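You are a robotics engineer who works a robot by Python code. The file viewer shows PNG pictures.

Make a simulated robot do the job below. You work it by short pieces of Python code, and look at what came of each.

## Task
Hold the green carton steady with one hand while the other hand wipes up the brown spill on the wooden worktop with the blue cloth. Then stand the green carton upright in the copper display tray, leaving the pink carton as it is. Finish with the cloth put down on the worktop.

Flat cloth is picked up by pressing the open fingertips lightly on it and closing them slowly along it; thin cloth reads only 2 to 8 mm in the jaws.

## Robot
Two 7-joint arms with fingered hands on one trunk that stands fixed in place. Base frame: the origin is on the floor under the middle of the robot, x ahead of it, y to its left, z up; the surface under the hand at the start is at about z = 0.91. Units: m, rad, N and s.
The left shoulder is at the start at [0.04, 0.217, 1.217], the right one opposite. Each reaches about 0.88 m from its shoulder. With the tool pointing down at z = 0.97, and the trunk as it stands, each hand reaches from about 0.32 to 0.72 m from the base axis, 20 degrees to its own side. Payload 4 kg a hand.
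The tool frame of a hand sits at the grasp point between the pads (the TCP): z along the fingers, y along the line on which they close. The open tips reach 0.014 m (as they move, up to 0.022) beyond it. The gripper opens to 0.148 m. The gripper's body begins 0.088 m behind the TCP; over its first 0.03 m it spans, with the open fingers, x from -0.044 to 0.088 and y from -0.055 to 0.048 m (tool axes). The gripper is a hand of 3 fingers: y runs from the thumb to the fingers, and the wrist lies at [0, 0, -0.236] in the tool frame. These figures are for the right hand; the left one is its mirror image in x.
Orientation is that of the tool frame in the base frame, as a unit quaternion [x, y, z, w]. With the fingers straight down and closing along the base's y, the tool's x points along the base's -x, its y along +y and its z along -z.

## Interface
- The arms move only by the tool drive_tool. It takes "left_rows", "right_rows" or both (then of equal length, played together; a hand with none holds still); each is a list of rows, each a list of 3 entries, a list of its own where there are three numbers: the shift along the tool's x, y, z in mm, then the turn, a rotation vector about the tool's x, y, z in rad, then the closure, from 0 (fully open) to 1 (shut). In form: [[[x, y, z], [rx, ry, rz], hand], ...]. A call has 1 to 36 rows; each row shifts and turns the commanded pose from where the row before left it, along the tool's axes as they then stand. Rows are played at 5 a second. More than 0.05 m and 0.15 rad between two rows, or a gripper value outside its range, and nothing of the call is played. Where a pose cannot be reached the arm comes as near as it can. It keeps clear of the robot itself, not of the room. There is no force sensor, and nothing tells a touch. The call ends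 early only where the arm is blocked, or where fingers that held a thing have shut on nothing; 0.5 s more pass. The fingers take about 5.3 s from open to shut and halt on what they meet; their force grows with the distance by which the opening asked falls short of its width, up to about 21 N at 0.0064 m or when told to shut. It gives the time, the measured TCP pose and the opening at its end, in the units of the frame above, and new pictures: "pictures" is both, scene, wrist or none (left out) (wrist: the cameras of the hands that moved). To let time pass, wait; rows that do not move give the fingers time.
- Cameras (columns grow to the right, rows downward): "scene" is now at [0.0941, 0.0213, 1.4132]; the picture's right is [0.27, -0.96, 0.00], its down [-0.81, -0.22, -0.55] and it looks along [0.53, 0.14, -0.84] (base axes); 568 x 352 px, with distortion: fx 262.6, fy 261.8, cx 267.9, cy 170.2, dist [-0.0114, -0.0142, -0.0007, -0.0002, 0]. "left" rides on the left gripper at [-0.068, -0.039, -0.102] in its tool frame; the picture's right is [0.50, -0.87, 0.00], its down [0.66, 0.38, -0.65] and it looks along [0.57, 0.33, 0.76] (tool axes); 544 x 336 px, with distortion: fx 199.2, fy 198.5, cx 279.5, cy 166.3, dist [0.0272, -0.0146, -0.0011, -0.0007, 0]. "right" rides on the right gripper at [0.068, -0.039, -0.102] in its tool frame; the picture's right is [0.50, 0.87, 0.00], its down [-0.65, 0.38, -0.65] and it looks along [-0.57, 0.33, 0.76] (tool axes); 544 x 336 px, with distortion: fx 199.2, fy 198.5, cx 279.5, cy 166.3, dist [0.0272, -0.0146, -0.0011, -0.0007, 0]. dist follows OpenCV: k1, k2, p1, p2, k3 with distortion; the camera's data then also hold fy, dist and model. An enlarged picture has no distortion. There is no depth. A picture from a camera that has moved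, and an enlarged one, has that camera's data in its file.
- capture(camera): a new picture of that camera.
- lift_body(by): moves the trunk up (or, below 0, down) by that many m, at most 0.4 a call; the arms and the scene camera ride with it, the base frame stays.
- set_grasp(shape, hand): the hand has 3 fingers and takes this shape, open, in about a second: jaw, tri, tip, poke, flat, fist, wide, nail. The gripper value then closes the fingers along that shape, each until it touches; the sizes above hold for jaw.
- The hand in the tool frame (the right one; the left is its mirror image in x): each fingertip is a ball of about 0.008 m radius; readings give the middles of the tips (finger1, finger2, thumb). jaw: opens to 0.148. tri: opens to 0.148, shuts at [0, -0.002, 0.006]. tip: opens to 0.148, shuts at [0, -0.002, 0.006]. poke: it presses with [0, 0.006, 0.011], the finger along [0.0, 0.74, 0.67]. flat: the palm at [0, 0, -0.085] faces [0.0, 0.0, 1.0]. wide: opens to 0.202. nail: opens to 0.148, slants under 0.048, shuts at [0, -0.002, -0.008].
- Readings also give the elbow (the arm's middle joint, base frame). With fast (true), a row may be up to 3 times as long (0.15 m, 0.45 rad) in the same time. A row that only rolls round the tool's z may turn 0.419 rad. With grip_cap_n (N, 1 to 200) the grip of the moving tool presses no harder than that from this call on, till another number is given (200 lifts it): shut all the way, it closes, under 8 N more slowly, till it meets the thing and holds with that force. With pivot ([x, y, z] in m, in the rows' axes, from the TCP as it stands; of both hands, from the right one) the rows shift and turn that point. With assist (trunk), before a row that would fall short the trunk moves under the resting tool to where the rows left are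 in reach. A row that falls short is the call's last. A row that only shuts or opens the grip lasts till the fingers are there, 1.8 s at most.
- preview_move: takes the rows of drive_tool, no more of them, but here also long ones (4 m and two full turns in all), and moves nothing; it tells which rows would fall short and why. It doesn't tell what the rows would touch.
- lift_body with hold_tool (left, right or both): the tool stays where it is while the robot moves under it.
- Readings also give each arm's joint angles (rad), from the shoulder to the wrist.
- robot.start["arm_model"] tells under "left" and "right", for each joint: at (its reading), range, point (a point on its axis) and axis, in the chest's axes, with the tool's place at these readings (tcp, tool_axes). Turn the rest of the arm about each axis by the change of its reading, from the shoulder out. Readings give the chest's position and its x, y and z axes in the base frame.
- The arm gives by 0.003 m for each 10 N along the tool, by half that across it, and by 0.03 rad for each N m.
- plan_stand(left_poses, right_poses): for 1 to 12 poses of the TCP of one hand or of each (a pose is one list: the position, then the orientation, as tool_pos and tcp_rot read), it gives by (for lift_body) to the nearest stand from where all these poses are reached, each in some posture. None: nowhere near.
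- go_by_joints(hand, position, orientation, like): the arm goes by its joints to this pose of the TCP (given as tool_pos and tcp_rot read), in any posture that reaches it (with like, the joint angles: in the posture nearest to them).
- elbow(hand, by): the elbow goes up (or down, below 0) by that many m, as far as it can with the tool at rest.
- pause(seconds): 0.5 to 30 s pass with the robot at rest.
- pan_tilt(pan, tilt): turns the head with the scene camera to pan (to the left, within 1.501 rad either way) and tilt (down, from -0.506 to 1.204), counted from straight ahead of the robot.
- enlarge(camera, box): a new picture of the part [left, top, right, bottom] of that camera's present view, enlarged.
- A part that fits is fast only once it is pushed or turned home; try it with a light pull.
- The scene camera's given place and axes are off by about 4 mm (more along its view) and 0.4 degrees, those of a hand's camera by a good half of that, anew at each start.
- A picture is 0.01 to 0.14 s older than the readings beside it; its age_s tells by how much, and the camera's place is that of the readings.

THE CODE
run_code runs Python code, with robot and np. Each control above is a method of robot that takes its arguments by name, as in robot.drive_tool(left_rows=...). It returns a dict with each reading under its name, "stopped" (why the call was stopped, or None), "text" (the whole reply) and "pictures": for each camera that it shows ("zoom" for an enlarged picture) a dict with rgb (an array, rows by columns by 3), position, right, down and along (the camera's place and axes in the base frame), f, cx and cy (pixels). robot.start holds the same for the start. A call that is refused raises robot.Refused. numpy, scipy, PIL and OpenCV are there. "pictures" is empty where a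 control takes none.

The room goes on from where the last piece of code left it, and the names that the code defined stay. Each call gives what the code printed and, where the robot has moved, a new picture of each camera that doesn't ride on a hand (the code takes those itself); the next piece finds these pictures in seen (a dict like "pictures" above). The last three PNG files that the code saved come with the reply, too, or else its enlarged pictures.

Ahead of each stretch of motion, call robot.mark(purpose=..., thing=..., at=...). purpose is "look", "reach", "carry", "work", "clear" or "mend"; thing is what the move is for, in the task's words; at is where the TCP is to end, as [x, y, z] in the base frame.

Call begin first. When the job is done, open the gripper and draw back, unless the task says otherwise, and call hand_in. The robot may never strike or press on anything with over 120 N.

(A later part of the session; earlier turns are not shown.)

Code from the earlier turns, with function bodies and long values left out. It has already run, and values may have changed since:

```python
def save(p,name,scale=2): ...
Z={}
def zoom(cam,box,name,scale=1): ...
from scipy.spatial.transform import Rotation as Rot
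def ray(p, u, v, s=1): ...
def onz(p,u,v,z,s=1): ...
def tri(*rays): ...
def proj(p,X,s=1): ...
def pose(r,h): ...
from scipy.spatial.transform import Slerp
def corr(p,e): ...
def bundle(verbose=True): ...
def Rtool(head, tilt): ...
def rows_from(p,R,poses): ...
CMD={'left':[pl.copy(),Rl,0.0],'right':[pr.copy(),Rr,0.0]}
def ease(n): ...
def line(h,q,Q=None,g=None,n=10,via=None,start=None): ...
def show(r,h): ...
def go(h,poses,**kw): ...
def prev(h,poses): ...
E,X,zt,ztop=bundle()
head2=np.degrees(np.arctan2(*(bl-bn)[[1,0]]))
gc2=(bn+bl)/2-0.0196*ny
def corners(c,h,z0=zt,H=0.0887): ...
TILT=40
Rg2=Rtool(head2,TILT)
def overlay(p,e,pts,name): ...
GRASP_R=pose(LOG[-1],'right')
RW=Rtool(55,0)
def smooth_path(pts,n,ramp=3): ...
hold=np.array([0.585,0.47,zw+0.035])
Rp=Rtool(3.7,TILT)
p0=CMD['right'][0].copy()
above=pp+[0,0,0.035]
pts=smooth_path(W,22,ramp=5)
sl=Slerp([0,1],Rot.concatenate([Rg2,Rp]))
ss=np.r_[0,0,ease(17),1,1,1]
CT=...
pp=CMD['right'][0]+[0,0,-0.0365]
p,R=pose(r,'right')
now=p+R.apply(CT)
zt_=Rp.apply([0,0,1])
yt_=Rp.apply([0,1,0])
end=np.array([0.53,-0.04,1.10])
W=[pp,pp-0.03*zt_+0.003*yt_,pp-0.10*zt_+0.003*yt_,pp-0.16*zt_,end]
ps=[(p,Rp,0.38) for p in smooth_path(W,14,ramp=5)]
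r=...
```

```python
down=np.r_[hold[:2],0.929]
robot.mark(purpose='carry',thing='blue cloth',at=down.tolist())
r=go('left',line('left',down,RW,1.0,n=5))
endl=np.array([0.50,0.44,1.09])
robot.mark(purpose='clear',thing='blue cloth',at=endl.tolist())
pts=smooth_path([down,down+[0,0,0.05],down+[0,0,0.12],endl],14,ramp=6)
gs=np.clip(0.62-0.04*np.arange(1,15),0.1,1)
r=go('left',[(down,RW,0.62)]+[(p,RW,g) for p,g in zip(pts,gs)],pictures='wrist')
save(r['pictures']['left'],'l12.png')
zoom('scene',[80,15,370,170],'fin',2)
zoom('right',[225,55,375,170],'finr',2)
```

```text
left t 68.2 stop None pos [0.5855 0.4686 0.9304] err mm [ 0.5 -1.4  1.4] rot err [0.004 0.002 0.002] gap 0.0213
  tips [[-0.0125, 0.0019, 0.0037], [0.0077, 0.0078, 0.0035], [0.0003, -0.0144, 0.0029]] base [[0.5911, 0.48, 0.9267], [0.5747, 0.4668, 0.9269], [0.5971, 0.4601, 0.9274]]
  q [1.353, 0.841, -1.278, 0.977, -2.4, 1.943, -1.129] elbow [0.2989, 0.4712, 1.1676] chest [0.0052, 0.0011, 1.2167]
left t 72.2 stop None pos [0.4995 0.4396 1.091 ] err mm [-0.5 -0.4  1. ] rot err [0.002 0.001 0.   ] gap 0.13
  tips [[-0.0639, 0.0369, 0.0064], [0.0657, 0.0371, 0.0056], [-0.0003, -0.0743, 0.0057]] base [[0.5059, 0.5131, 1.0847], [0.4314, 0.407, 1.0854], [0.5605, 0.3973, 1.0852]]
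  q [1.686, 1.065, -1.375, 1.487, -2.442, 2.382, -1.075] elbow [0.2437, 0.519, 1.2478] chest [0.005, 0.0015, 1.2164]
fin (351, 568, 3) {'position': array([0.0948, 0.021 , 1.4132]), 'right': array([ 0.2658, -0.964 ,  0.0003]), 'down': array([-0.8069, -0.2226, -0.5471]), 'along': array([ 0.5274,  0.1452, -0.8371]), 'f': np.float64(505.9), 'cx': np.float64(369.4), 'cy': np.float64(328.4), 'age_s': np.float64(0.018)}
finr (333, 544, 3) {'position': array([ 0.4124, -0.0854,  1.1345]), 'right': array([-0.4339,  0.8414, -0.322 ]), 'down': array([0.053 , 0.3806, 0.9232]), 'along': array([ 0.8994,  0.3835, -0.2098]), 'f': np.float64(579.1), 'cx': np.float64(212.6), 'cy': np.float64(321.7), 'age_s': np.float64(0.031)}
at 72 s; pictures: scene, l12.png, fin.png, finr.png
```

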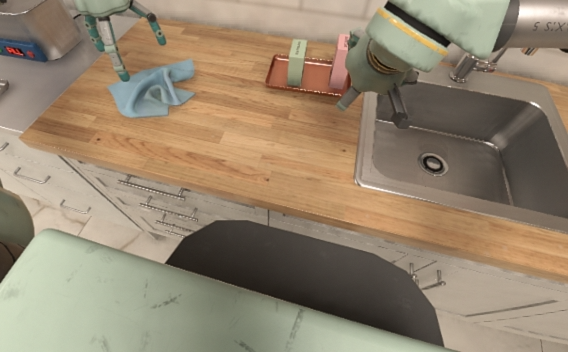

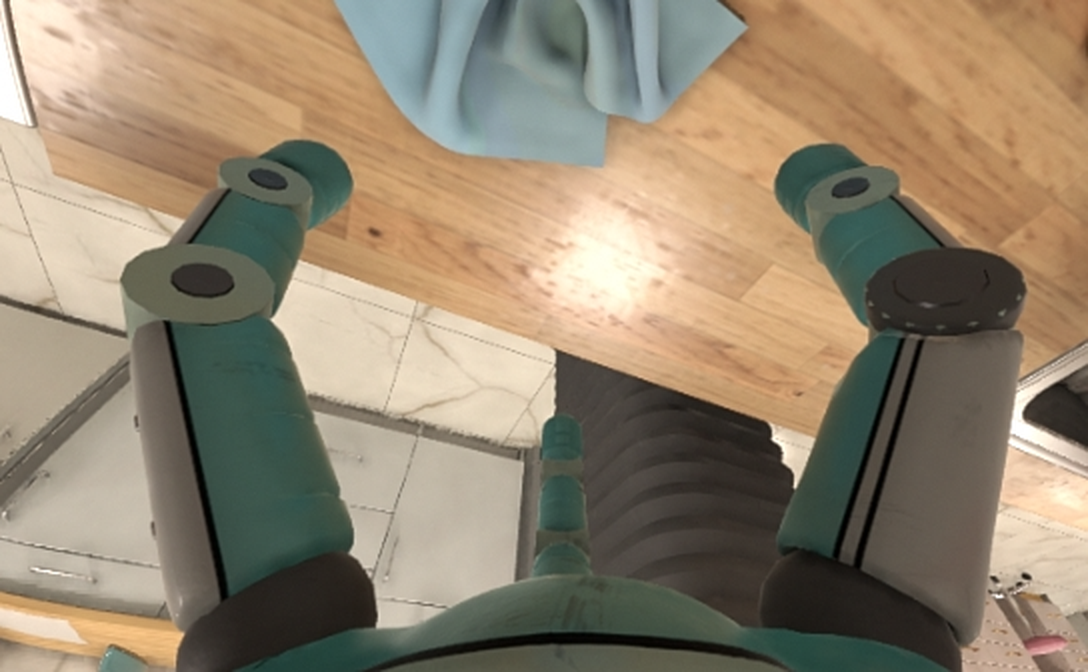

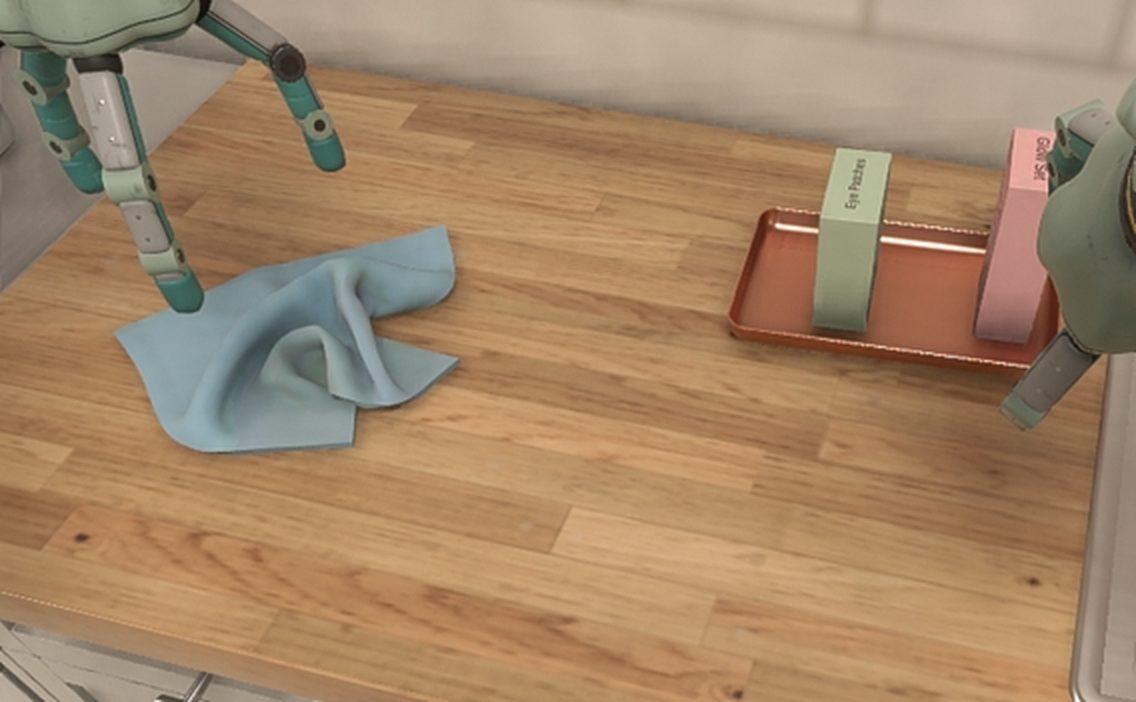

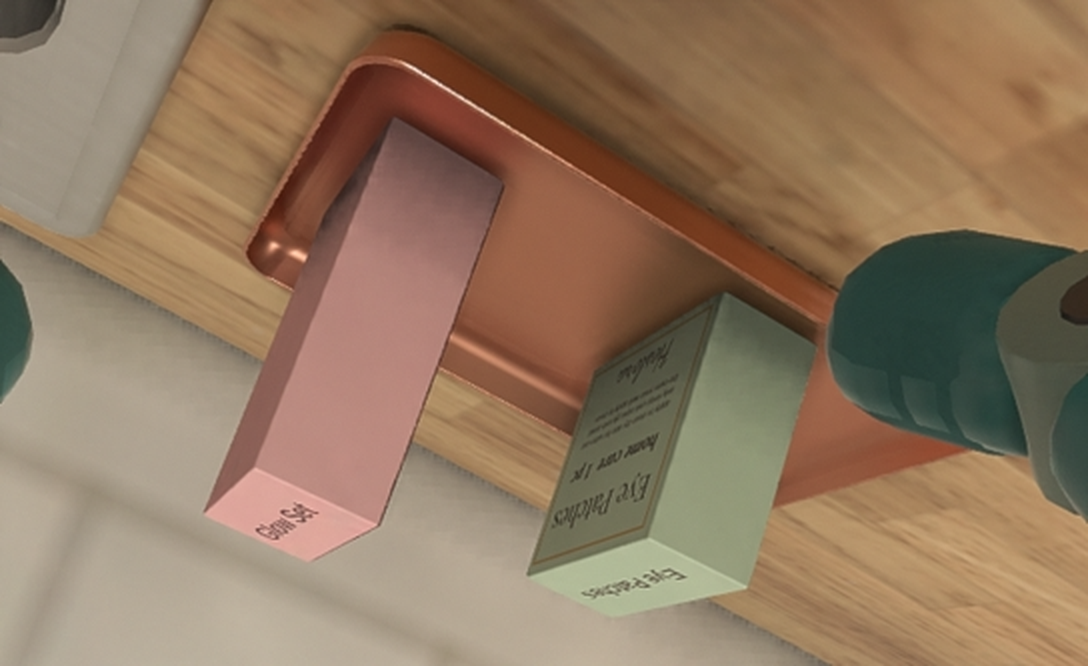

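Request:
hand_in()

```text
Handed in.
```

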